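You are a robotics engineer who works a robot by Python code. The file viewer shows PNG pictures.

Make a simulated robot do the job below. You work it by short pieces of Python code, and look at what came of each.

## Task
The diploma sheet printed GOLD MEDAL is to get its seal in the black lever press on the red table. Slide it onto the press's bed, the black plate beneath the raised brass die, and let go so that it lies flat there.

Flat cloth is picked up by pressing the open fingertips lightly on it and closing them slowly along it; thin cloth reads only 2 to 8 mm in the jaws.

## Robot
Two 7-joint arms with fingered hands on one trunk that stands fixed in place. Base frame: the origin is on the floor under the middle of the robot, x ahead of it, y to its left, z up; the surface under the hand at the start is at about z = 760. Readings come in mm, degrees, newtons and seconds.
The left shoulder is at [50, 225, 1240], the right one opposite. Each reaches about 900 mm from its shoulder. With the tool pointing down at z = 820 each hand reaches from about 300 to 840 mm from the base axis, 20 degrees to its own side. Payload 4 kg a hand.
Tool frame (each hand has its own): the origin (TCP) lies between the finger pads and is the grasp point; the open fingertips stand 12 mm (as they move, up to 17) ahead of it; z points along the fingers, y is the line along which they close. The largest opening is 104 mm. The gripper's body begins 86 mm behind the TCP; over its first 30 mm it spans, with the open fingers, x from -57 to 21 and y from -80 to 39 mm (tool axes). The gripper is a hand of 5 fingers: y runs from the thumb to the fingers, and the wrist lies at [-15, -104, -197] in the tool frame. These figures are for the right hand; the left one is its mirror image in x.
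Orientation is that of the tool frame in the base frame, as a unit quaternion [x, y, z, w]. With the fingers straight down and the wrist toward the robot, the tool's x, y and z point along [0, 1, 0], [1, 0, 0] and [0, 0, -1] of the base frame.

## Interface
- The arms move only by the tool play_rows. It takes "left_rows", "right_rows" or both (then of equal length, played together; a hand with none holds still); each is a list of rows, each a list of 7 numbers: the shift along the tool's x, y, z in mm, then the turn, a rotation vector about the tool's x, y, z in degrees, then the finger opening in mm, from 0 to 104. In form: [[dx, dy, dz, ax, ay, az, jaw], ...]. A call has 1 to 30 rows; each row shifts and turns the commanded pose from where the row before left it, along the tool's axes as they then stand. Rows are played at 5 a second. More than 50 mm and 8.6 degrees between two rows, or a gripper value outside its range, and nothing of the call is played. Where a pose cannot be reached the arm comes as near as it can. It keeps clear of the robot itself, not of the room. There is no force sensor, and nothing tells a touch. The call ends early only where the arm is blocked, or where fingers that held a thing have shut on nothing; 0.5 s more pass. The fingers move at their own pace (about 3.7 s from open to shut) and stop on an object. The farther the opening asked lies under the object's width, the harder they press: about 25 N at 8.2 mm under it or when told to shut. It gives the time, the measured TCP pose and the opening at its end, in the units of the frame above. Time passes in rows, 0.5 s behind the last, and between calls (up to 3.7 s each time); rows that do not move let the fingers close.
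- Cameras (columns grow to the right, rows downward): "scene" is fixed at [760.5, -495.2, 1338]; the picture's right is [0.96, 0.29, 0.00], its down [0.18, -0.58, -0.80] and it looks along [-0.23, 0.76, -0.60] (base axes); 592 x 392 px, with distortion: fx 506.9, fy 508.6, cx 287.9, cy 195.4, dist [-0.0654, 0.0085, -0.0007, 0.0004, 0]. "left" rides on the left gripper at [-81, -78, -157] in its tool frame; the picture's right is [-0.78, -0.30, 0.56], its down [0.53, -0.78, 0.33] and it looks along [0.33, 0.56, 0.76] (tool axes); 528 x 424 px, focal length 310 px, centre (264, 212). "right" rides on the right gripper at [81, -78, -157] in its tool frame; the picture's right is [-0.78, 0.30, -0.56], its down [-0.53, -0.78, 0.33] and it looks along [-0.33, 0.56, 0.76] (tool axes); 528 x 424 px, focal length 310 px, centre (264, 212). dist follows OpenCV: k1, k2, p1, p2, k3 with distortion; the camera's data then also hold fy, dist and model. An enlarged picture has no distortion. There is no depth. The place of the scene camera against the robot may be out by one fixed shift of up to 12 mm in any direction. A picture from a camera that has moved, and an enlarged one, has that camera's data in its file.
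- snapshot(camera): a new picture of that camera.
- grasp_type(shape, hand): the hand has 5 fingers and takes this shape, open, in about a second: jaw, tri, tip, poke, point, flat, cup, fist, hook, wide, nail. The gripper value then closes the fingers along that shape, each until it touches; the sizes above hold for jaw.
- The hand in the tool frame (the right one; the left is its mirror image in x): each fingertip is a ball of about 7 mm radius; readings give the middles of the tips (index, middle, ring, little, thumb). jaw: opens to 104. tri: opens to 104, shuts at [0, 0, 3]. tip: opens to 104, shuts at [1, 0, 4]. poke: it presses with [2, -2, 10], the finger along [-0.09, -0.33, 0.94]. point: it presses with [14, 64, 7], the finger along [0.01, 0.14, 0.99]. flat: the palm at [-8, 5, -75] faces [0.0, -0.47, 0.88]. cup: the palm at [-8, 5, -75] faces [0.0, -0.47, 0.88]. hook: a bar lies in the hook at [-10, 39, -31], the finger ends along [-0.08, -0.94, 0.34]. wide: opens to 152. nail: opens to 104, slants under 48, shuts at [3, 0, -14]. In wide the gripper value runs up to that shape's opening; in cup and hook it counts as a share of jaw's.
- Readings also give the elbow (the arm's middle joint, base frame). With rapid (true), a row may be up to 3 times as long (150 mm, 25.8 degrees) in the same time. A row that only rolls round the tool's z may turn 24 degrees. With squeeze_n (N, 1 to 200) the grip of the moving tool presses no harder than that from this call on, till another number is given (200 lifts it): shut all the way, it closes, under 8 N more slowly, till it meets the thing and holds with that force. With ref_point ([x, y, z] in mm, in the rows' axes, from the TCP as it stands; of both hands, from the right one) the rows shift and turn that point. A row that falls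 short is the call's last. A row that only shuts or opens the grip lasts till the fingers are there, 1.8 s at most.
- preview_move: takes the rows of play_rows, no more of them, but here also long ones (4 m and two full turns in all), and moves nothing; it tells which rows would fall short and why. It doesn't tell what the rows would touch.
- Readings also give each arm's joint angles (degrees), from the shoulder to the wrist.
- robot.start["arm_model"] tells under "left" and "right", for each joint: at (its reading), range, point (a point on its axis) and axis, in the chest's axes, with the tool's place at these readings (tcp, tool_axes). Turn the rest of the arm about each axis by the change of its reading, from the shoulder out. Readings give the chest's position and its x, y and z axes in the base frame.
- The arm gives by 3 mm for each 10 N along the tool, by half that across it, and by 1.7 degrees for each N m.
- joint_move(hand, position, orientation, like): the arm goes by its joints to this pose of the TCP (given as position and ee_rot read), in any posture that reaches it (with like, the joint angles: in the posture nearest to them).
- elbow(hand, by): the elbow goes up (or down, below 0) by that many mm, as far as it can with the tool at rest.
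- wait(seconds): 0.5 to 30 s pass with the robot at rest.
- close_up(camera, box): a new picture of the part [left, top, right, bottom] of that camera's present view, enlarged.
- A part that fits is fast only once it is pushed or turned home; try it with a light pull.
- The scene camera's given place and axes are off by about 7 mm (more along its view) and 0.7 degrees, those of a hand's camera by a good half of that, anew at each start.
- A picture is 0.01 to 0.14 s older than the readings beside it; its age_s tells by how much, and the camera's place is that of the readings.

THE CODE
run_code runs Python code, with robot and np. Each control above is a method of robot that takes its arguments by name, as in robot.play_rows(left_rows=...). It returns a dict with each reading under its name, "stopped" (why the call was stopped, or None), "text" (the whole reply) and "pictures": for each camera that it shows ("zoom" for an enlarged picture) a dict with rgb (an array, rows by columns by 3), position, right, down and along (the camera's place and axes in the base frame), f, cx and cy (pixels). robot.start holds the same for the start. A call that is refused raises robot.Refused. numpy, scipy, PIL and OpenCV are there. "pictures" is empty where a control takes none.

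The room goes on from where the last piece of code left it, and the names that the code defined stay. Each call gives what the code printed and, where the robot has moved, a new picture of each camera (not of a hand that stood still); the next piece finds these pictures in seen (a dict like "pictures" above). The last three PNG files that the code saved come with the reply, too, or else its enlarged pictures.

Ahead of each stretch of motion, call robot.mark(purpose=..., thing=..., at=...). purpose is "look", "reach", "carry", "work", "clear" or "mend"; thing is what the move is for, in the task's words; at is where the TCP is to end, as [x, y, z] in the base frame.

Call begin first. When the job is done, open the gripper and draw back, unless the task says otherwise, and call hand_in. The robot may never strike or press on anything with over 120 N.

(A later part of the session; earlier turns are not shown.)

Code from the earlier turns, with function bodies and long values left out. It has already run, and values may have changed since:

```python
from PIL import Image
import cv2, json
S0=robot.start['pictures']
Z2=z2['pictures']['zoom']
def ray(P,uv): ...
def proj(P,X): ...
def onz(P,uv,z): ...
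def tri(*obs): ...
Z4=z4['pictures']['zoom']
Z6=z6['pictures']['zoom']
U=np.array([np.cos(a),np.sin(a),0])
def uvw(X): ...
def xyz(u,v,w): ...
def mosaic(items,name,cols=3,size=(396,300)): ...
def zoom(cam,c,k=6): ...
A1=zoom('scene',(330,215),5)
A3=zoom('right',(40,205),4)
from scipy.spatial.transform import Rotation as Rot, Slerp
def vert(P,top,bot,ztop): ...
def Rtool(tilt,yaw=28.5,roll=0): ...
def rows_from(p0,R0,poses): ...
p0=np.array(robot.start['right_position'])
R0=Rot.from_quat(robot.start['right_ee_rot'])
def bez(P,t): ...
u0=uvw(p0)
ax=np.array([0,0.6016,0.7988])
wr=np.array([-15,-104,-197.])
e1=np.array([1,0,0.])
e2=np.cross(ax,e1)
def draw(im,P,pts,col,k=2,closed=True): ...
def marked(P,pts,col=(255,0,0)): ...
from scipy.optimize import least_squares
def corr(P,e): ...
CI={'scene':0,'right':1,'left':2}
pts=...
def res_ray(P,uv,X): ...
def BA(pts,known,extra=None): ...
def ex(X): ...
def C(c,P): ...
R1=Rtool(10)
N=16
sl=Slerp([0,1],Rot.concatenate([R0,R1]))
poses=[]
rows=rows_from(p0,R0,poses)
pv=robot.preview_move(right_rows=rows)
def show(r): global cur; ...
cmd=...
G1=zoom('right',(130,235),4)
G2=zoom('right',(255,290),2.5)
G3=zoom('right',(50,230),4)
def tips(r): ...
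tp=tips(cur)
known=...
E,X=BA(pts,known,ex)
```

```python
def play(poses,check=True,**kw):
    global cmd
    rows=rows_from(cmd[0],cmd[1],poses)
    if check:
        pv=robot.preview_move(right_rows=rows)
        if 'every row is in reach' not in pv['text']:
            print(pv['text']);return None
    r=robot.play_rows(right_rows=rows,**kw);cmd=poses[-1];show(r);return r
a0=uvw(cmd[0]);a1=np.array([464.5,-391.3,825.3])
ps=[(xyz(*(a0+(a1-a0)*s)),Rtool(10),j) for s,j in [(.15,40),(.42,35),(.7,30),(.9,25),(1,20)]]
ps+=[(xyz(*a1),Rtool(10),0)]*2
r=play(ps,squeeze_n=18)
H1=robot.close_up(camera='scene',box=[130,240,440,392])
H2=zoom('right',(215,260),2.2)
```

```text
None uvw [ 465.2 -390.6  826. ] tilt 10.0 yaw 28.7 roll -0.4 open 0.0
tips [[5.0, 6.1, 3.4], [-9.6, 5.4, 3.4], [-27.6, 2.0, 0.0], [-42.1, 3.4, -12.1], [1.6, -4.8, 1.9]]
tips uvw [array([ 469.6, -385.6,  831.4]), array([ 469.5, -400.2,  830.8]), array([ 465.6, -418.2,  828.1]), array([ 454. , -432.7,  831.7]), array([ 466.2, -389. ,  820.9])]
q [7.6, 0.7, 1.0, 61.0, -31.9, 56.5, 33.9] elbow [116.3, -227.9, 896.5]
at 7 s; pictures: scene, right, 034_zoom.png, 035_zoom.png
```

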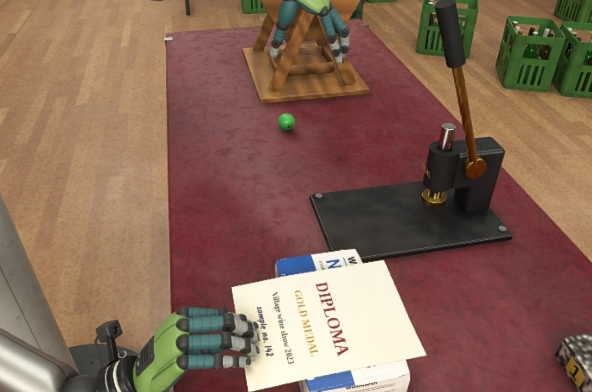

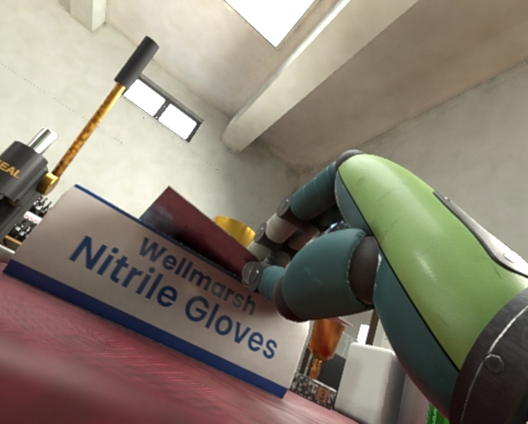

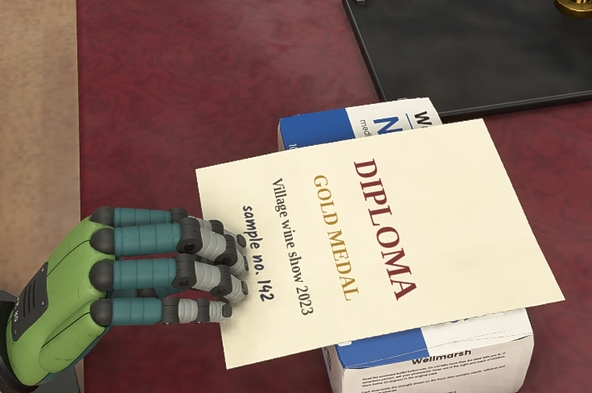

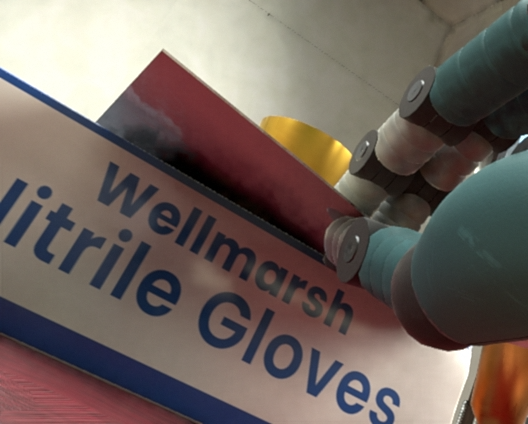

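```python
from scipy.ndimage import map_coordinates
CORN={'nl':np.array([-105,74,0.]),'nr':np.array([-105,-74,0.]),'fr':np.array([105,-74,0.]),'fl':np.array([105,74,0.])}
def sheetT(x): return xyz(*x[:3]),Rot.from_euler('ZYX',[28.5+x[3],x[4],x[5]],degrees=True)
def fit_sheet(obs,x0,extra=None):
    def f(x):
        c,R=sheetT(x);r=[]
        for P,k,uv in obs:
            if isinstance(k,str): r+=res_ray(P,uv,c+R.apply(CORN[k]))
            else:
                A=c+R.apply(CORN[k[0]]);Bq=c+R.apply(CORN[k[1]]);o,d=ray(P,uv);n=np.cross(d,Bq-A);r.append((A-o)@n/np.linalg.norm(n))
        if extra: r+=extra(c,R)
        return r
    s=least_squares(f,x0);c,R=sheetT(s.x)
    print('sheet u v z yaw pitch roll',s.x,'res',s.fun)
    print({k:uvw(c+R.apply(v)) for k,v in CORN.items()})
    print('tips in sheet',R.inv().apply(tips(cur)-c))
    return s.x
P1=C('scene',H1['pictures']['zoom']);P2=C('right',H2)
xs=fit_sheet([(P1,'nl',(195.5,168)),(P1,'nr',(226,369)),(P1,'fr',(565.5,299)),(P1,'fl',(482,118)),(P2,'nl',(163,49)),(P2,('nl','nr'),(335,185))],[558,-391,826,0,0,0])
```

```text
sheet u v z yaw pitch roll [ 557.6 -390.5  829.9    0.    -2.4    5.2] res [ 0.2  0.9  0.5  0.2 -0.7 -0.   0.4 -0.1 -0.7 -0.5 -0.8]
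{'nl': array([ 452.4, -316.9,  832.2]), 'nr': array([ 453. , -464.3,  818.8]), 'fr': array([ 662.9, -464.1,  827.5]), 'fl': array([ 662.2, -316.7,  840.9])}
tips in sheet [[ -87.9    5.4    4.7]
 [ -88.    -9.2    5.4]
 [ -92.   -27.3    4.6]
 [-103.5  -41.4    9.9]
 [ -91.7    1.    -5.3]]
at 7 s; pictures: none, as the robot has not moved
```

```python
robot.mark(purpose='carry',thing='diploma sheet printed GOLD MEDAL',at=[float(x) for x in xyz(668,-150.5,788)])
a0=uvw(cmd[0])
ps=[]
for s in [.06,.18,.36,.56,.75,.9,1]:
    ps.append((xyz(*(a0+np.array([0,10*s**3,85*s]))),Rtool(10,28.5,-5*s),0))
r=play(ps)
H1=robot.close_up(camera='scene',box=[130,180,450,392])
```

```text
None uvw [ 464.8 -380.4  907.6] tilt 10.1 yaw 29.5 roll -5.0 open 0.0
tips [[2.6, 7.0, 4.2], [-10.7, 3.9, 2.7], [-26.9, 0.7, -0.3], [-42.1, 3.4, -12.1], [-0.4, -4.1, 2.2]]
tips uvw [array([ 470.1, -377.2,  913.5]), array([ 468.3, -390.7,  911.9]), array([ 465.1, -407.1,  910.7]), array([ 454.2, -422. ,  916.7]), array([ 466.3, -381.1,  903.2])]
q [3.5, 7.7, -7.7, 81.8, -28.1, 40.8, 35.5] elbow [91.1, -270.7, 895.7]
at 9 s; pictures: scene, right, 039_zoom.png
```

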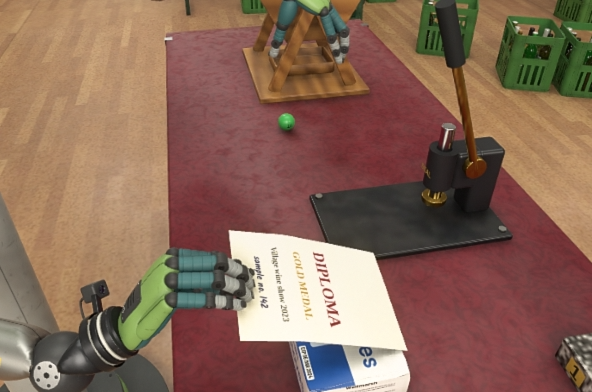

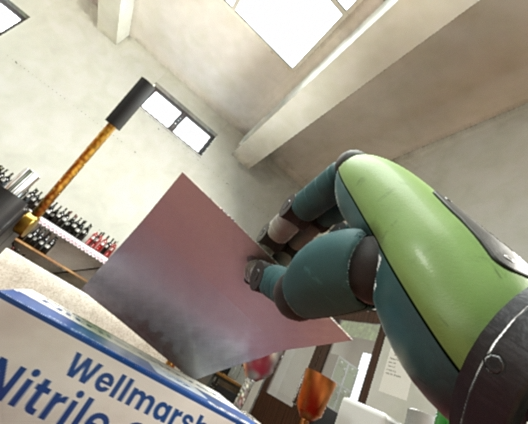

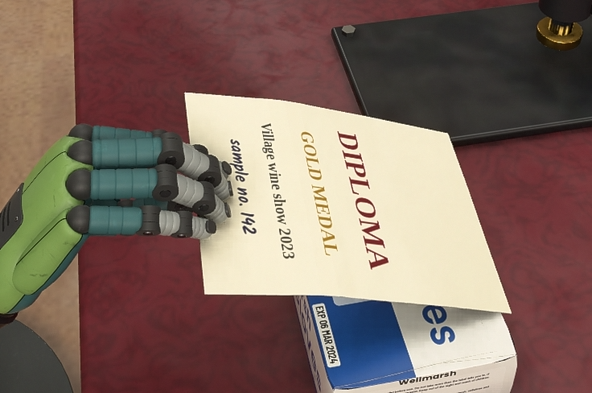

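```python
H2=robot.close_up(camera='right',box=[70,160,370,400])['pictures']['zoom']
H3=robot.close_up(camera='scene',box=[215,220,425,360])['pictures']['zoom']
def big(P,name,k=2): Image.fromarray(cv2.resize(P['rgb'] if isinstance(P,dict) else P,None,fx=k,fy=k,interpolation=cv2.INTER_CUBIC)).save(name)
big(H2,'a.png');big(H3,'b.png')
```

```text
at 9 s; pictures: a.png, b.png
```

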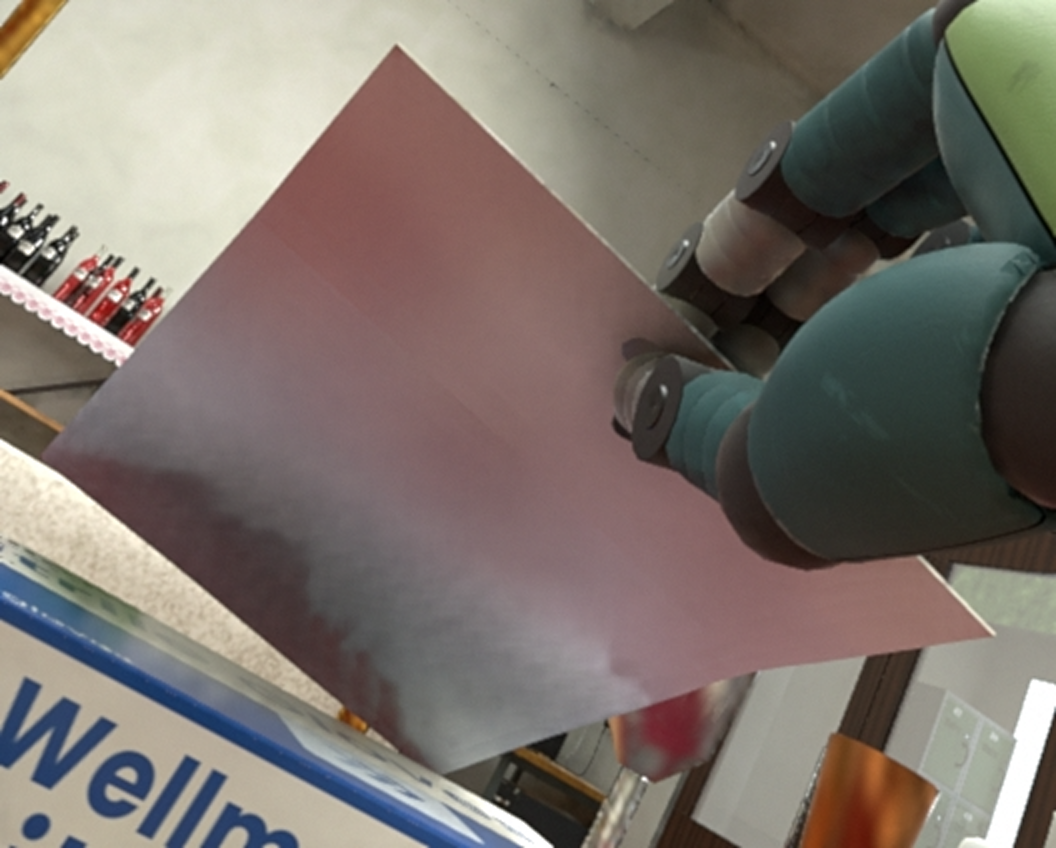

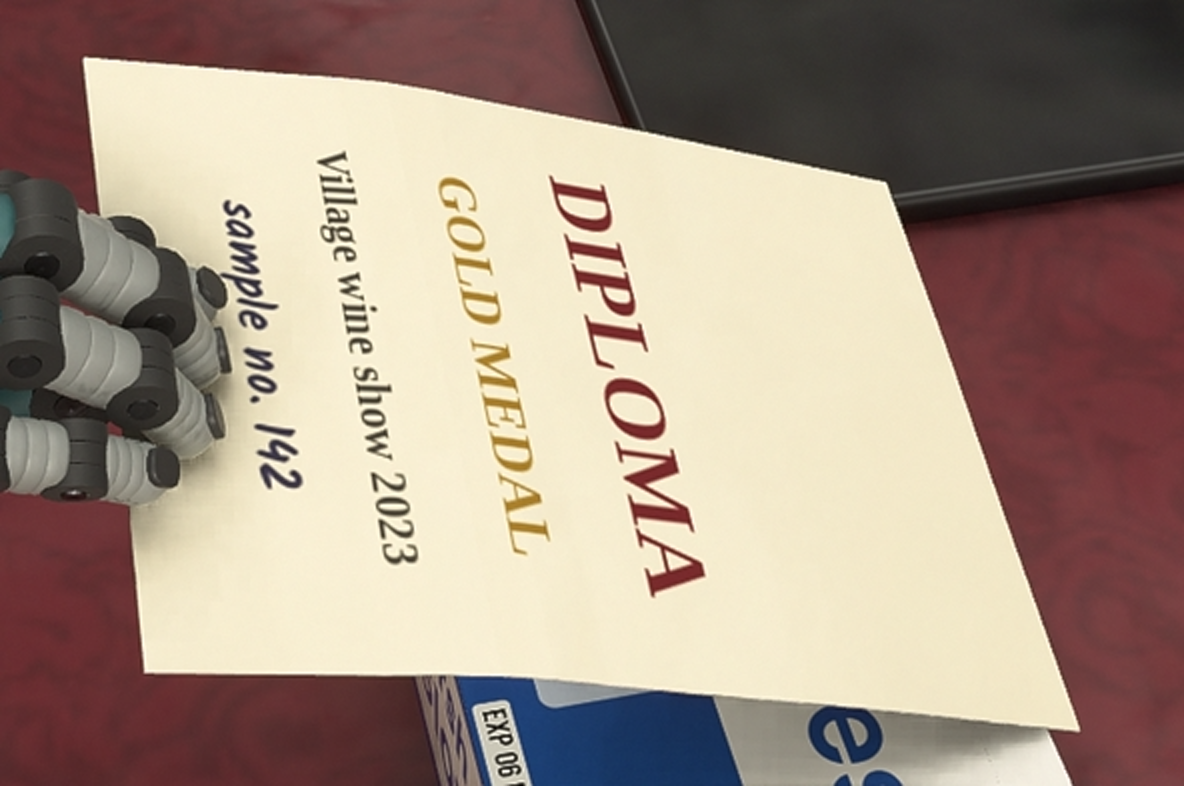

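```python
P1=C('scene',H3);P2=C('right',H2)
pc=np.array(cur['right_position']);Rc=Rot.from_quat(cur['right_ee_rot'])
K={}
for k,a_,b_ in [('nl',(83,57),(397,43)),('nr',(145,673),(995,635)),('fr',(1080,731),(440,773)),('fl',(887,183),(42,458))]:
    Xk,e=tri((P1,np.array(a_)/2),(P2,np.array(b_)/2));K[k]=Xk
    print(k,uvw(Xk),e,'tool',Rc.inv().apply(Xk-pc))
Ktool={k:Rc.inv().apply(v-pc) for k,v in K.items()}
print([np.linalg.norm(K[a]-K[b]) for a,b in [('nl','nr'),('fl','fr'),('nl','fl'),('nr','fr')]])
lat=(Ktool['nl']-Ktool['nr'])+(Ktool['fl']-Ktool['fr']);lat/=np.linalg.norm(lat);print(lat*100)
```

```text
nl [ 456.3 -308.8  923. ] [0.7, 0.7] tool [ 70.1  20.  -11. ]
nr [ 450.  -454.5  899.8] [0.0, 0.0] tool [-72.9 -16.8 -13.4]
fr [ 644.4 -452.4  824.7] [0.4, 0.4] tool [-67.5 -56.3 191.3]
fl [ 650.9 -305.2  844.3] [0.8, 0.8] tool [ 77.2 -22.9 194.4]
[np.float64(147.74826116714124), np.float64(148.57580581768184), np.float64(209.95123267766218), np.float64(208.50785270226356)]
[97.1 23.7  1.9]
at 9 s; pictures: none, as the robot has not moved
```

```python
zf=np.array([0,0,1.])-lat*lat[2];zf/=np.linalg.norm(zf)
Rfix=Rot.from_matrix(np.stack([lat,np.cross(zf,lat),zf],1))
def RA(t,yaw=28.5): return Rtool(t,yaw)*Rfix.inv()
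a0=uvw(cmd[0]);N=18
sl=Slerp([0,1],Rot.concatenate([cmd[1],RA(10)]))
ps=[]
for i in range(1,N+1):
    t=i/N;s=0.3*t+0.7*(3*t*t-2*t**3)
    q=bez([a0,(465,-370,935),(468,-230,935),(474,-150,945),(487,-149.4,862)],s)
    R=sl(min(1,t*2.2));ps.append((xyz(*q),R,0))
    print(q,[uvw(xyz(*q)+R.apply(Ktool[k])) for k in ('fr','fl')])
```

```text
[ 464.6 -379.9  912.5] [array([ 644.6, -452.5,  831.2]), array([ 650.5, -305.1,  848.3])]
[ 464.7 -376.3  915.5] [array([ 645.2, -449.4,  835.5]), array([ 650.2, -301.7,  850.1])]
[ 464.9 -369.5  919. ] [array([ 645.8, -443. ,  840.3]), array([ 650. , -295. ,  852.2])]
[ 465.2 -358.5  922.5] [array([ 646.5, -432.4,  845.2]), array([ 650. , -284.2,  854.4])]
[ 465.7 -342.9  925.8] [array([ 647.4, -417.3,  849.9]), array([ 650. , -268.9,  856.4])]
[ 466.3 -323.2  928.6] [array([ 648.5, -397.8,  854. ]), array([ 650.3, -249.3,  858. ])]
[ 467.2 -300.1  930.7] [array([ 649.8, -375.1,  857.5]), array([ 650.8, -226.5,  858.7])]
[ 468.3 -274.9  931.7] [array([ 651.3, -350.3,  859.9]), array([ 651.5, -201.7,  858.5])]
[ 469.7 -249.4  931.4] [array([ 652.8, -324.8,  859.8]), array([ 652.8, -176.2,  858. ])]
[ 471.4 -225.1  929.5] [array([ 654.5, -300.4,  857.9]), array([ 654.5, -151.9,  856. ])]
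[ 473.3 -203.3  925.6] [array([ 656.3, -278.6,  854. ]), array([ 656.4, -130.1,  852.1])]
[ 475.4 -185.   919.6] [array([ 658.4, -260.4,  848. ]), array([ 658.5, -111.8,  846.1])]
[ 477.6 -170.9  911.4] [array([ 660.7, -246.2,  839.9]), array([660.7, -97.7, 838. ])]
[ 479.9 -160.8  901.5] [array([ 663. , -236.2,  829.9]), array([663. , -87.6, 828.1])]
[ 482.1 -154.5  890.4] [array([ 665.2, -229.8,  818.9]), array([665.3, -81.3, 817. ])]
[ 484.2 -151.1  879.3] [array([ 667.2, -226.4,  807.7]), array([667.3, -77.9, 805.8])]
[ 485.8 -149.7  869.3] [array([ 668.9, -225.1,  797.7]), array([669. , -76.5, 795.9])]
[ 487.  -149.4  862. ] [array([ 670.1, -224.8,  790.4]), array([670.1, -76.2, 788.6])]
at 9 s; pictures: none, as the robot has not moved
```

```python
r=play(ps)
H1=robot.close_up(camera='scene',box=[30,130,400,375])['pictures']['zoom']
H2=robot.close_up(camera='right',box=[70,160,370,400])['pictures']['zoom']
H3=robot.close_up(camera='left',box=[278,50,528,250])['pictures']['zoom']
big(H1,'a.png');mosaic([H2['rgb'],H3['rgb']],'b.png',2,None)
```

```text
None uvw [ 485.  -151.1  862. ] tilt 10.0 yaw 32.0 roll -13.4 open 0.0
tips [[8.6, 6.1, 3.8], [-10.7, 3.9, 2.7], [-26.9, 1.7, -0.1], [-42.1, 3.4, -12.1], [1.5, -5.2, 2.0]]
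tips uvw [array([ 489.2, -141.2,  865.2]), array([ 488.9, -160.5,  867.7]), array([ 486.7, -176.8,  869.9]), array([ 476.1, -191.4,  877.1]), array([ 486. , -150.9,  856.3])]
q [-0.5, -1.5, -31.1, 77.1, -11.8, 39.1, -3.9] elbow [65.8, -205.2, 889.4]
at 13 s; pictures: scene, right, a.png, b.png
```

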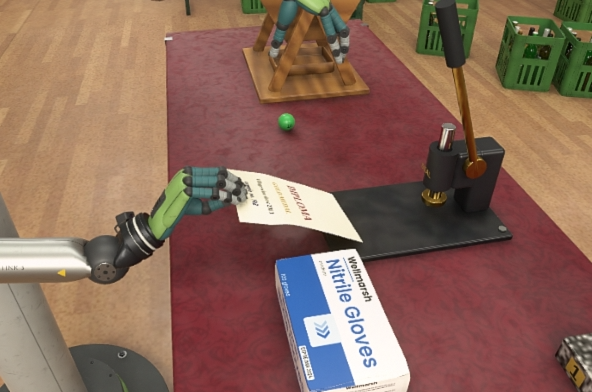

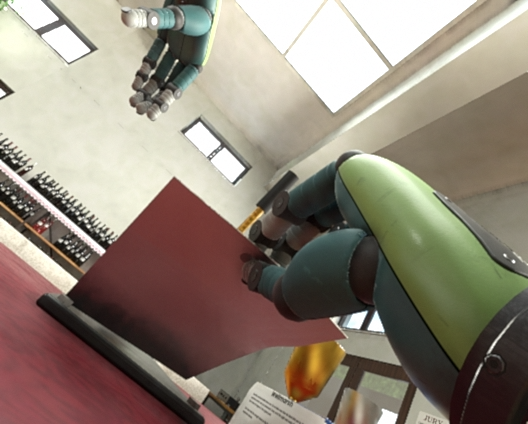

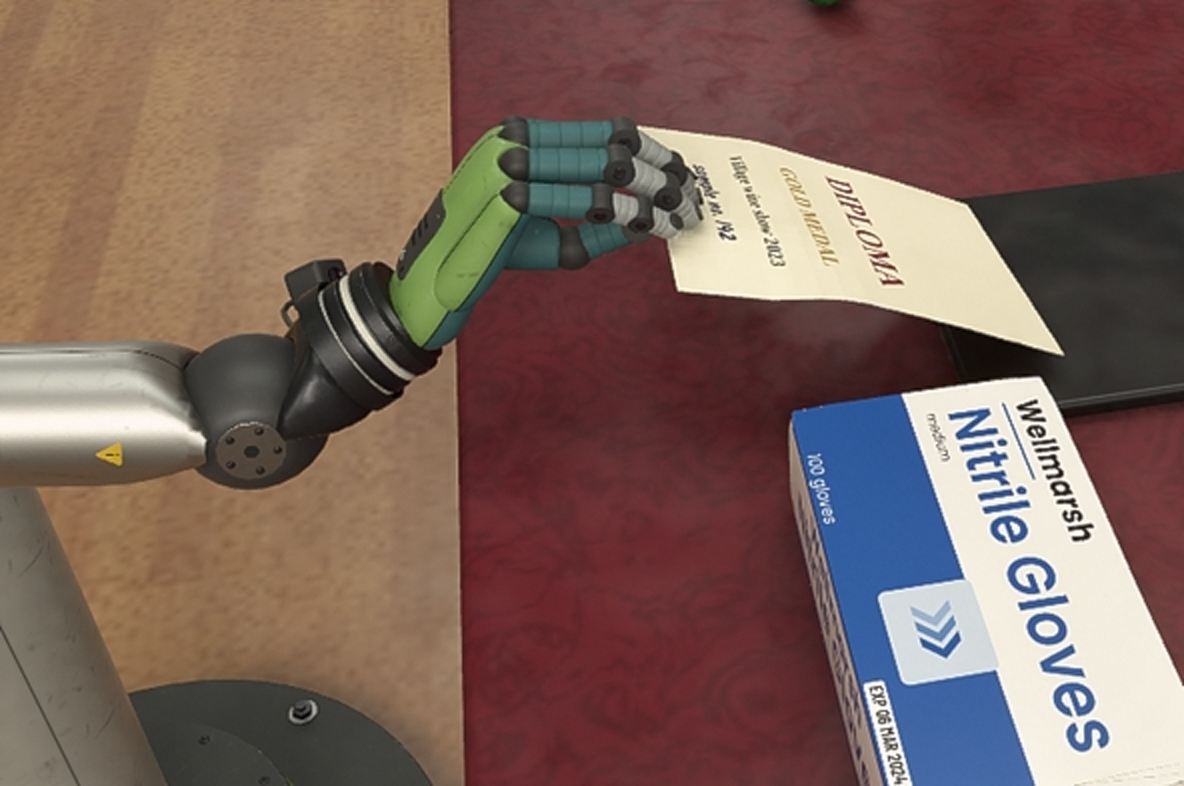

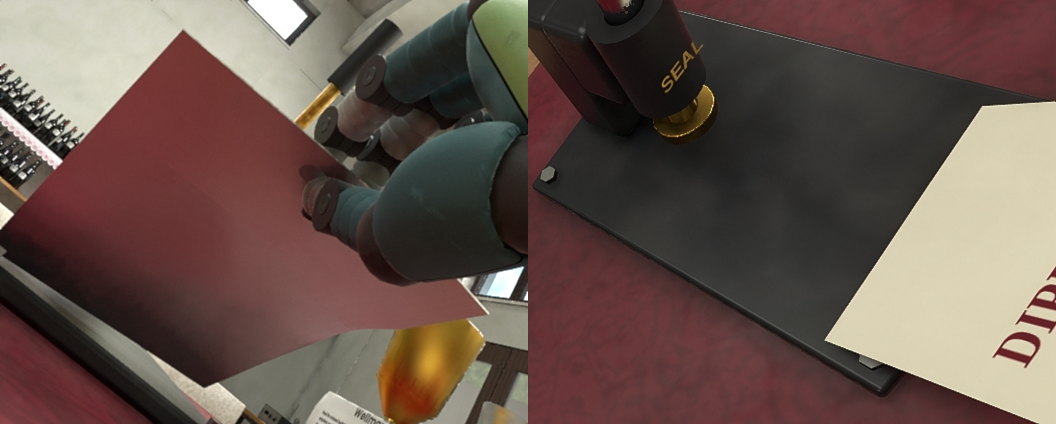

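```python
H4=zoom('right',(70,305),5);H5=zoom('right',(185,385),5)
P1=C('scene',H1);P2=C('right',H2);P3=C('left',H3)
pc=np.array(cur['right_position']);Rc=Rot.from_quat(cur['right_ee_rot'])
for k,o in [('nr',[(P1,(677/2,291/2)),(P2,(489,315))]),('fr',[(P1,(1064/2,355/2)),(P2,(204,387)),(P3,(982-528,106))]),('fl',[(P1,(969/2,205/2)),(P3,(824-528,340))])]:
    Xk,e=tri(*o);K[k]=Xk;print(k,uvw(Xk),e,'tool',Rc.inv().apply(Xk-pc))
o,d=ray(P2,(183,30));ts=np.linspace(100,260,1601);Q=o+ts[:,None]*d
i=np.argmin(np.abs(np.linalg.norm(Q-K['fl'],axis=1)-np.linalg.norm(K['nr']-K['fr'])));print('nl',uvw(Q[i]),np.linalg.norm(Q[i]-K['nr']))
i=np.argmin(np.abs(np.linalg.norm(Q-K['nr'],axis=1)-148));print('nl',uvw(Q[i]),Rc.inv().apply(Q[i]-pc))
mosaic([marked(C('right',H4),[X['boltnl'],K['fl']]),marked(C('right',H5),[K['fr'],xyz(634.2,-225,776.8)])],'b.png',2,None)
print((cmd[1].inv()*Rc).as_rotvec(degrees=True))
```

```text
nr [ 476.2 -223.5  863.4] [0.0, 0.0] tool [-70.1 -17.4 -10.2]
fr [ 670.3 -218.5  784.2] [0.8, 0.3, 0.9] tool [-58.4 -60.1 194.8]
fl [661.3 -71.3 771.7] [0.0, 0.0] tool [ 88.  -38.3 190.8]
nl [470.4 -77.9 858.4] 145.87370977452264
nl [487.8 -76.  865.5] [71.9 21.8  3.6]
[ 0.  -0.  -0.1]
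at 13 s; pictures: b.png
```

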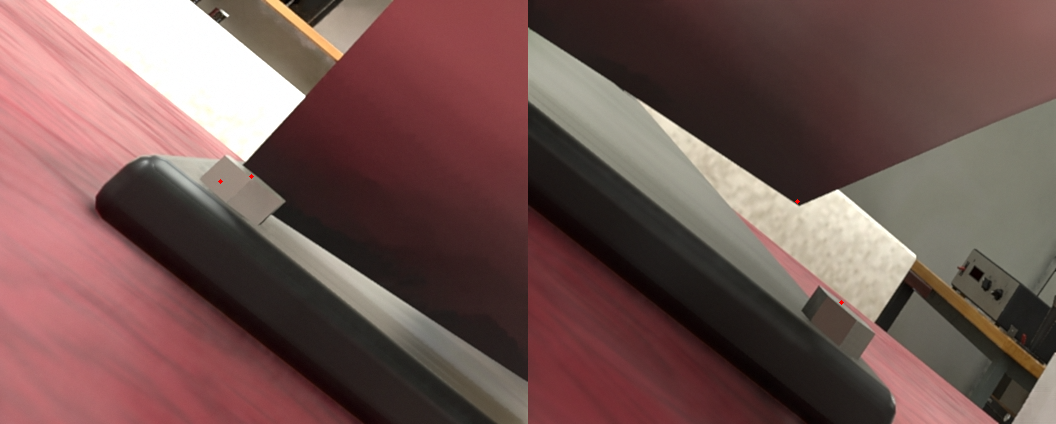

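```python
lat=Rc.inv().apply(K['fl']-K['fr']);lat/=np.linalg.norm(lat);print(lat*100)
zf=np.array([0,0,1.])-lat*lat[2];zf/=np.linalg.norm(zf)
Rfix=Rot.from_matrix(np.stack([lat,np.cross(zf,lat),zf],1))
def clear(p,R):
    out=[]
    def d(c,r):
        q=uvw(p+R.apply(c));return (np.hypot(max(362-q[0],0),max(q[2]-760,0))-r)
    out.append(d(wr-55*ax,48))
    out.append(min(d(wr+ax*s+rad*(np.cos(t)*e1+np.sin(t)*e2),0) for s,rad in [(0,40),(45,40),(60,40),(85,34)] for t in np.linspace(0,6.28,24)))
    out.append(d(np.array([81,-78,-157.])-15*np.array([-.33,.56,.76]),25))
    return np.array(out)
a0=uvw(cmd[0]);a1=np.array([663,-149.5,816]);N=18
sl=Slerp([0,1],Rot.concatenate([cmd[1],RA(10)]))
ps=[]
for i in range(1,N+1):
    t=i/N;s=0.3*t+0.7*(3*t*t-2*t**3)
    q=a0+(a1-a0)*np.array([s,s,s**1.15])
    tilt=10+23*s
    R=Rtool(tilt)*Rtool(10).inv()*sl(min(1,t*3));ps.append((xyz(*q),R,0))
    print(q,round(tilt,1),clear(xyz(*q),R))
print(robot.preview_move(right_rows=rows_from(cmd[0],cmd[1],ps))['text'])
im=cv2.resize(H1['rgb'],None,fx=2,fy=2).copy()
c=pc+Rc.apply(wr-55*ax);q=proj(P1,c)*2;cv2.circle(im,(int(q[0]),int(q[1])),int(2*48*P1['f']/((c-P1['position'])@P1['along'])),(255,255,0),1)
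Image.fromarray(im).save('a.png')
```

```text
[98.9 14.7 -2.7]
[ 491.  -149.4  861.4] 10.5 [84.2 32.7 38.9]
[ 497.1 -149.4  860.3] 11.3 [80.1 31.8 35.1]
[ 504.9 -149.4  858.7] 12.3 [74.6 29.1 30.7]
[ 514.3 -149.4  856.6] 13.6 [68.  27.3 26.3]
[ 524.9 -149.4  854.1] 15.0 [60.5 27.6 22.8]
[ 536.5 -149.4  851.3] 16.5 [52.4 28.8 21.2]
[ 548.9 -149.4  848.2] 18.1 [43.9 25.4 21.6]
[ 561.8 -149.4  844.8] 19.8 [35.6 20.8 23.8]
[ 575.  -149.4  841.3] 21.5 [28.2 21.5 25.9]
[ 588.2 -149.5  837.7] 23.2 [22.1 24.3 28.1]
[ 601.1 -149.5  834.1] 24.9 [17.9 26.9 30.1]
[ 613.5 -149.5  830.5] 26.5 [16.  29.5 32.1]
[ 625.1 -149.5  827.2] 28.0 [16.5 31.9 33.8]
[ 635.7 -149.5  824.1] 29.4 [18.8 34.  35.4]
[ 645.1 -149.5  821.3] 30.7 [21.9 35.9 36.8]
[ 652.9 -149.5  819. ] 31.7 [24.5 37.4 37.9]
[ 659.  -149.5  817.2] 32.5 [26.5 38.6 38.8]
[ 663.  -149.5  816. ] 33.0 [27.8 39.4 39.3]
every row is in reach
right fingertips at the last pose, as now bent (base frame): [[655.0, 195.0, 817.0], [663.0, 178.0, 818.0], [669.0, 162.0, 820.0], [669.0, 145.0, 831.0], [652.0, 185.0, 809.0]]
at 13 s; pictures: scene, a.png
```

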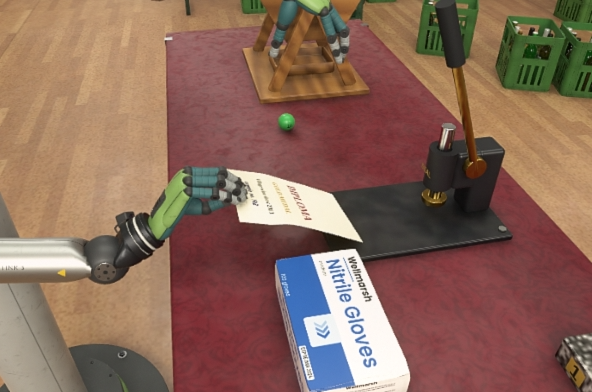

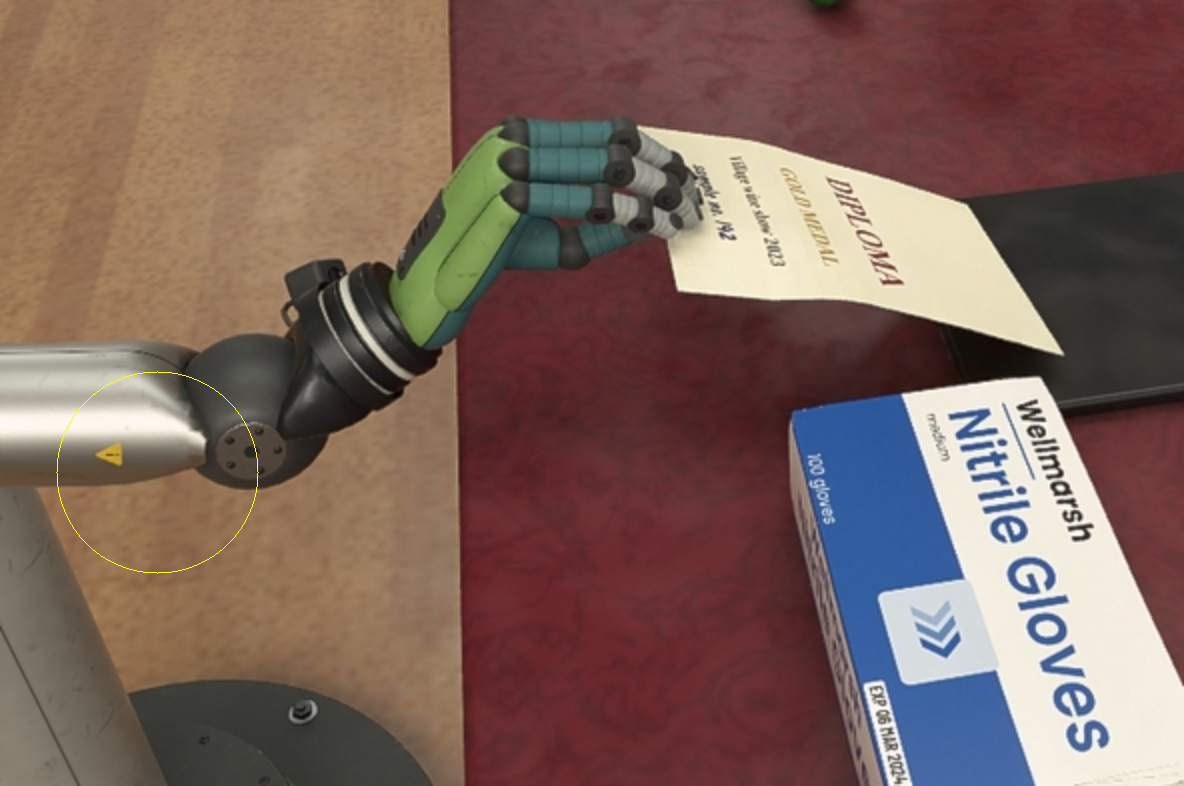

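```python
def clear(p,R):
    out=[]
    def d(c,r):
        q=uvw(p+R.apply(c));return (np.hypot(max(362-q[0],0),max(q[2]-760,0))-r)
    out.append(d(wr,45))
    out.append(min(d(wr+ax*s+rad*(np.cos(t)*e1+np.sin(t)*e2),0) for s,rad in [(45,38),(60,38),(85,34)] for t in np.linspace(0,6.28,24)))
    out.append(d(np.array([81,-78,-157.])-15*np.array([-.33,.56,.76]),25))
    return np.array(out)
a0=uvw(cmd[0]);a1=np.array([662,-149.5,812]);N=16
ps=[]
for i in range(1,N+1):
    t=i/N;s=0.3*t+0.7*(3*t*t-2*t**3)
    q=a0+(a1-a0)*np.array([s,s,s**1.15])
    tilt=10+20*(1.25*s-0.25*s*s)
    R=Rtool(tilt)*Rtool(10).inv()*sl(min(1,t*3));ps.append((xyz(*q),R,0))
cl=np.array([clear(p,R) for p,R,j in ps]);print(cl.min(0))
if cl.min()>12:
    r=play(ps)
    H1=robot.close_up(camera='scene',box=[235,100,525,292])['pictures']['zoom']
    H2=robot.close_up(camera='right',box=[70,160,370,400])['pictures']['zoom']
    H3=robot.close_up(camera='left',box=[278,50,528,250])['pictures']['zoom']
    big(H1,'a.png');mosaic([H2['rgb'],H3['rgb']],'b.png',2,None)
```

```text
[12.9 29.1 20.5]
None uvw [ 661.5 -153.   812.6] tilt 29.9 yaw 31.5 roll -8.5 open 0.0
tips [[5.0, 5.9, 2.7], [-12.7, 3.7, 2.0], [-26.4, 0.4, 0.2], [-42.1, 3.4, -12.1], [0.2, -4.6, 1.9]]
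tips uvw [array([ 666.5, -147.2,  815.6]), array([ 665.7, -165. ,  816.7]), array([ 663.2, -179. ,  816.8]), array([ 654.9, -193.7,  827.8]), array([ 660.8, -153.5,  807.7])]
q [32.9, -10.3, -53.8, 39.3, 44.3, 29.6, -29.4] elbow [245.5, -146.8, 961.0]
at 16 s; pictures: scene, right, a.png, b.png
```

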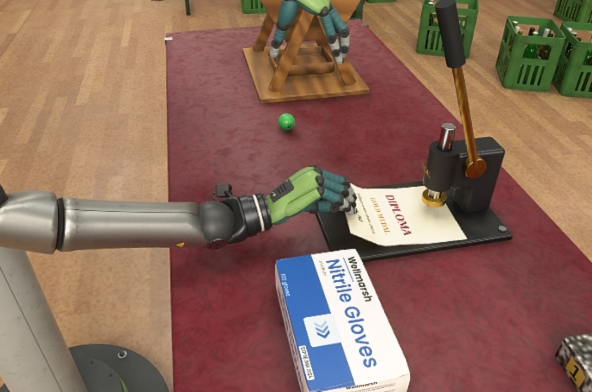

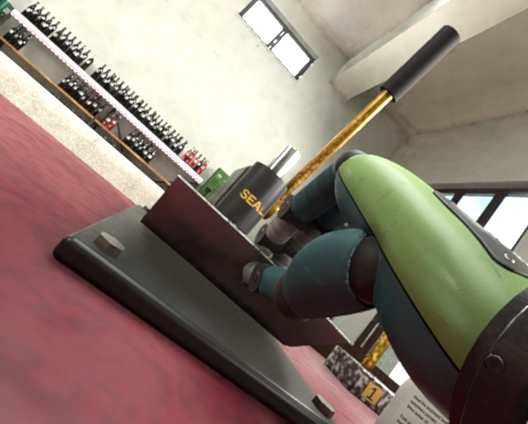

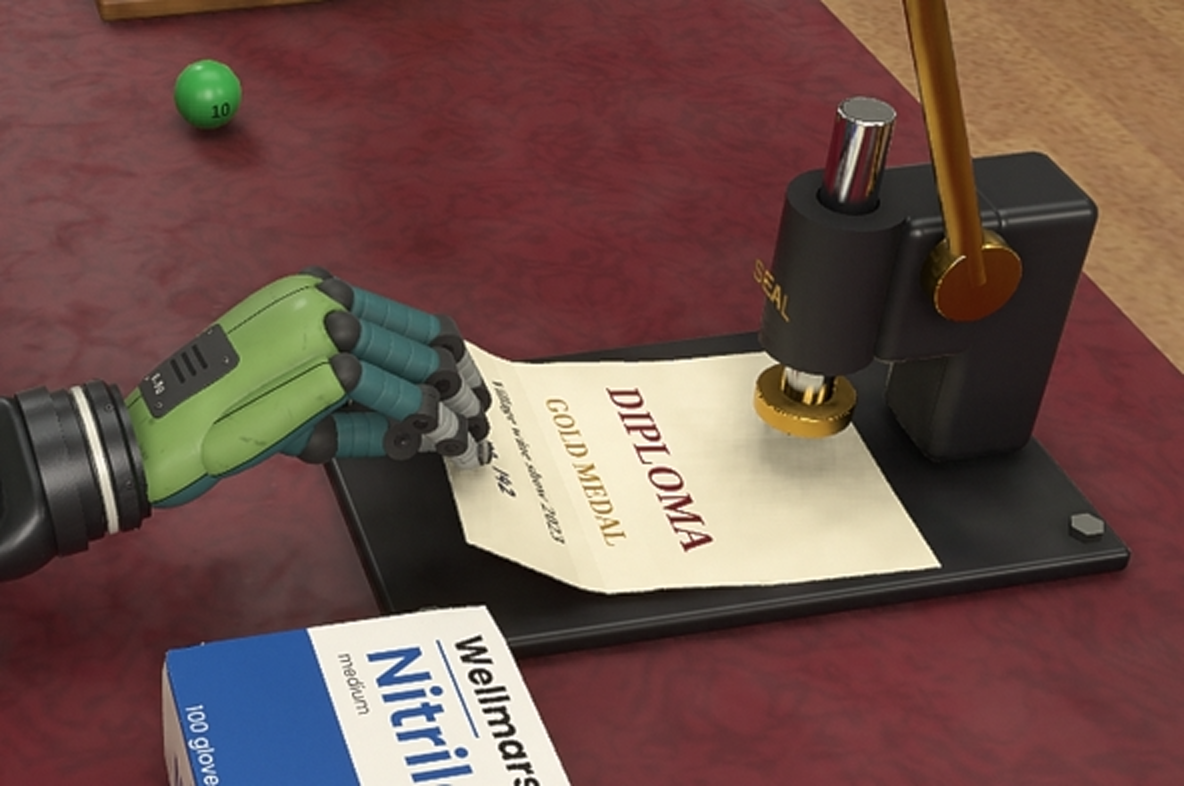

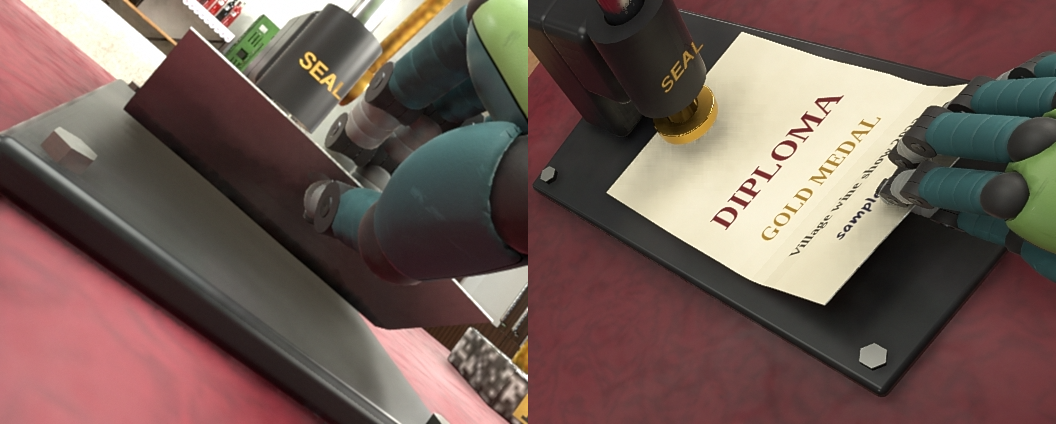

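```python
P1=C('scene',H1);P2=C('right',H2);P3=C('left',H3)
pc=np.array(cur['right_position']);Rc=Rot.from_quat(cur['right_ee_rot'])
for k,o in [('nr',[(P1,(467/2,543/2)),(P2,(492,326))]),('fr',[(P1,(942/2,567/2)),(P3,(743-528,32))]),('nl',[(P2,(190,27)),(P3,(826-528,305))])]:
    Xk,e=tri(*o);K[k]=Xk;print(k,uvw(Xk),e,'tool',Rc.inv().apply(Xk-pc))
print('fl',uvw(onz(P3,(606-528,192),771.5)))
print('cmd',uvw(cmd[0]),(cmd[1].inv()*Rc).as_rotvec(degrees=True))
print('lever grip low end',[uvw(tri((C('scene',seen['scene']),(456,65)),(C('right',seen['right']),(389,94)))[0])])
print('lever top',[uvw(tri((C('scene',seen['scene']),(445,3)),(C('right',seen['right']),(453,32)))[0])])
```

```text
nr [ 644.9 -225.4  811.9] [0.8, 0.8] tool [-70.6 -20.  -11.9]
fr [ 846.6 -233.6  770.9] [0.4, 0.4] tool [-83.1  43.8 183.6]
nl [654.6 -77.7 820.5] [0.7, 0.7] tool [ 73.5  15.1 -12.1]
fl [856.9 -86.1 771.5]
cmd [ 662.  -149.5  812. ] [-0.1 -0.1 -0.4]
lever grip low end [array([ 787.5, -188. , 1058.6])]
lever top [array([ 755.7, -187.3, 1142.7])]
at 16 s; pictures: none, as the robot has not moved
```

```python
cmd=(pc,Rc,0)
a0=uvw(pc);ps=[]
for s in (.3,.75,1):
    ps.append((xyz(*(a0+s*np.array([4,1.5,-1]))),RA(30,28.5+3*s),0))
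r=play(ps)
Hq=robot.close_up(camera='left',box=[278,50,528,250])['pictures']['zoom']
Hr=robot.close_up(camera='right',box=[70,160,370,400])['pictures']['zoom']
th0=uvw(cmd[0]+cmd[1].apply([0,-7.7,3]));ue=th0[0]-11
print('thumb',th0)
ps=[];N=16
for i in range(1,N+1):
    t=i/N;s=0.5*t+0.5*(3*t*t-2*t**3)
    j=84*t;tilt=30+28*s;slope=np.radians(tilt-28+.41*j)
    ub=ue+min(11,13*np.cos(slope)-8.5*np.sin(slope))
    th=np.array([ub,th0[1],th0[2]+(785-th0[2])*s])
    R=RA(tilt,31.5);p=xyz(*th)-R.apply([0,-(j/2+7.7),3-j/104])
    ps.append((p,R,max(j,12)))
for du in (3,9,16,21):
    ps.append((p-U*du,R,84))
print(np.array([uvw(q[0]) for q in ps]));print(np.array([clear(p,R) for p,R,j in ps]).min(0))
print(robot.preview_move(right_rows=rows_from(cmd[0],cmd[1],ps))['text'])
mosaic([Hr['rgb'],Hq['rgb']],'b.png',2,None)
```

```text
None uvw [ 665.7 -149.8  809.3] tilt 30.2 yaw 34.3 roll -8.0 open 0.0
tips [[5.0, 5.9, 2.7], [-10.6, 3.0, 2.8], [-26.4, 0.4, 0.2], [-42.1, 3.4, -12.1], [0.2, -4.6, 1.9]]
tips uvw [array([ 670.4, -143.8,  812.3]), array([ 670.7, -159.7,  811.9]), array([ 668.7, -175.7,  813.2]), array([ 661.1, -190.9,  824.2]), array([ 665. , -150.4,  804.4])]
q [37.4, -9.0, -63.8, 36.0, 51.5, 32.2, -25.5] elbow [264.6, -152.9, 973.1]
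thumb [ 664.3 -152.7  803.5]
[[ 667.  -151.   813.1]
 [ 668.6 -150.5  814.3]
 [ 670.3 -150.   815.3]
 [ 671.5 -149.6  816. ]
 [ 672.8 -149.1  816.4]
 [ 674.2 -148.5  816.6]
 [ 675.7 -148.   816.6]
 [ 677.2 -147.5  816.4]
 [ 678.8 -147.   816. ]
 [ 680.5 -146.4  815.5]
 [ 682.3 -145.9  814.9]
 [ 684.1 -145.4  814.2]
 [ 685.9 -144.8  813.6]
 [ 687.7 -144.3  813.1]
 [ 689.6 -143.8  812.8]
 [ 691.4 -143.2  812.7]
 [ 688.4 -143.2  812.7]
 [ 682.4 -143.2  812.7]
 [ 675.4 -143.2  812.7]
 [ 670.4 -143.2  812.7]]
[23.8 35.4 29.8]
every row is in reach
right fingertips at the last pose, as now bent (base frame): [[659.0, 204.0, 811.0], [666.0, 190.0, 811.0], [672.0, 175.0, 814.0], [679.0, 162.0, 827.0], [653.0, 194.0, 807.0]]
at 17 s; pictures: scene, right, b.png
```

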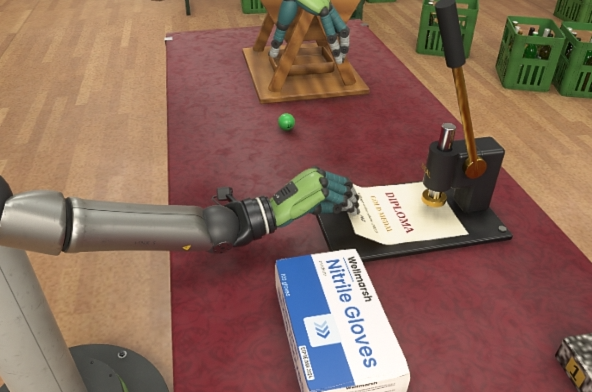

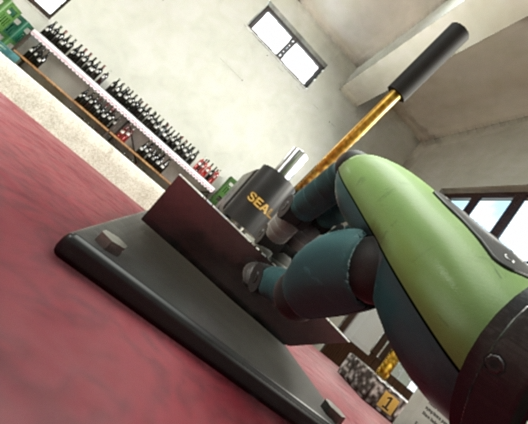

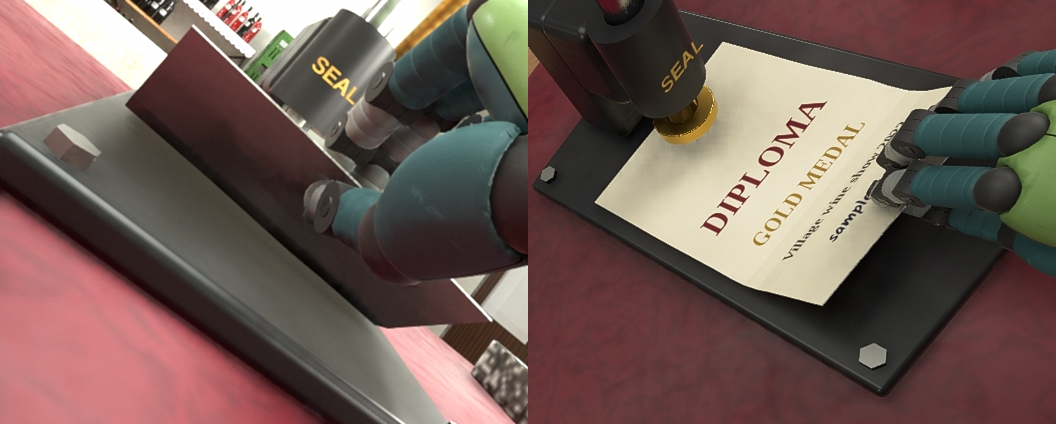

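```python
robot.mark(purpose='clear',thing='diploma sheet printed GOLD MEDAL',at=[float(x) for x in ps[-1][0]])
r=play(ps)
H1=robot.close_up(camera='scene',box=[235,100,525,292])['pictures']['zoom']
H3=robot.close_up(camera='left',box=[278,50,528,250])['pictures']['zoom']
big(H1,'a.png');big(H3,'b.png',1)
```

```text
None uvw [ 670.1 -140.7  810.2] tilt 58.3 yaw 37.7 roll -5.6 open 85.8
tips [[5.8, 48.9, 3.7], [-11.1, 49.0, 3.4], [-27.4, 50.4, -0.4], [-42.5, 49.5, -15.0], [0.3, -49.9, 2.6]]
tips uvw [array([ 712. , -125.9,  831.8]), array([ 714.6, -142.4,  833.7]), array([ 716.3, -158.2,  839.3]), array([ 710.3, -173.2,  852.7]), array([ 629.7, -149.7,  782.2])]
q [54.2, -3.6, -87.4, 51.5, 161.4, 22.8, -101.2] elbow [333.5, -182.7, 1036.9]
at 22 s; pictures: scene, right, a.png, b.png
```

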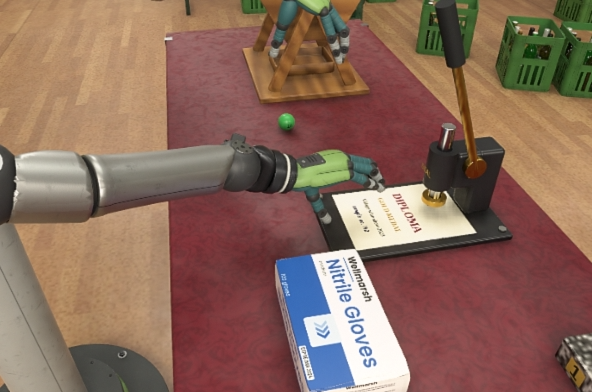

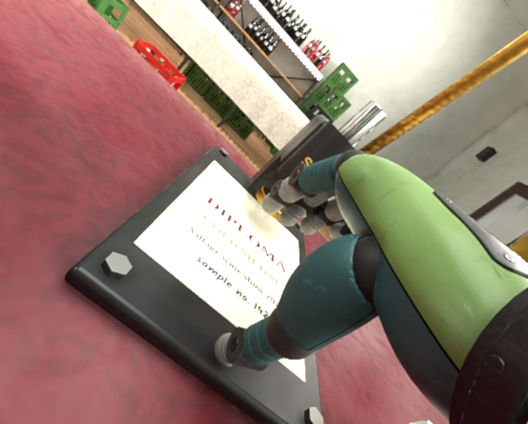

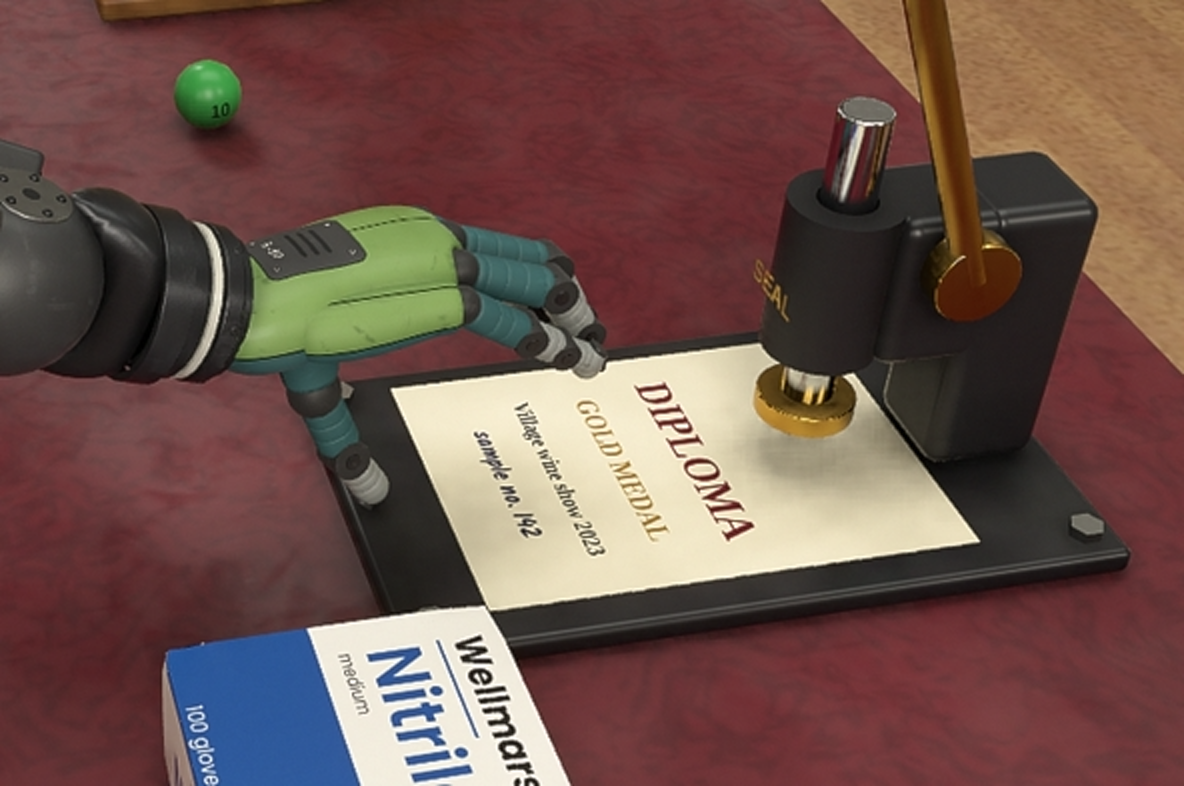

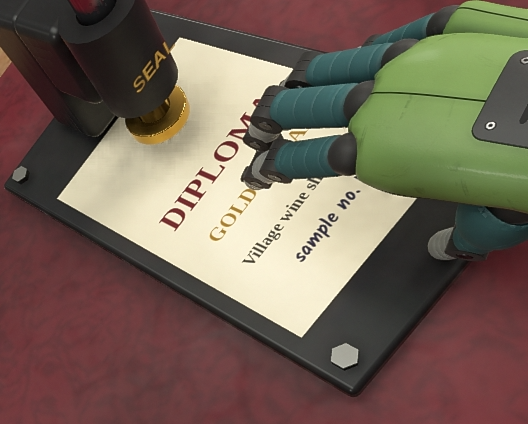

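```python
pc=np.array(cur['right_position']);Rc=Rot.from_quat(cur['right_ee_rot']);cmd=(pc,Rc,84)
a0=uvw(pc);a1=np.array([520,-215,930.]);N=10;ps=[]
sl=Slerp([0,1],Rot.concatenate([Rc,Rtool(66,28.5)]))
for i in range(1,N+1):
    t=i/N;s=0.3*t+0.7*(3*t*t-2*t**3)
    ps.append((xyz(*bez([a0,a0+[-30,0,70],a1],s)),sl(s),min(104,84+5*max(0,i-2))))
robot.mark(purpose='clear',thing='diploma sheet printed GOLD MEDAL',at=[float(x) for x in ps[-1][0]])
r=play(ps)
H1=robot.close_up(camera='scene',box=[295,120,525,272])['pictures']['zoom']
H3=robot.close_up(camera='left',box=[278,50,528,250])['pictures']['zoom']
big(H1,'a.png');big(H3,'b.png',2)
```

```text
right hand would fall short: row 2, 3, 4, 5, 6, 7, 8, 9, 10 (row 2: joint 5 at its end (1 is at the shoulder); short by 10.0 mm and 1.0 degrees; another posture of the arm reaches the last pose)
right fingertips at the last pose, as now bent (base frame): [[597.0, 87.0, 947.0], [606.0, 72.0, 947.0], [613.0, 57.0, 951.0], [614.0, 41.0, 964.0], [521.0, 38.0, 907.0]]
at 22 s; pictures: scene, a.png, b.png
```

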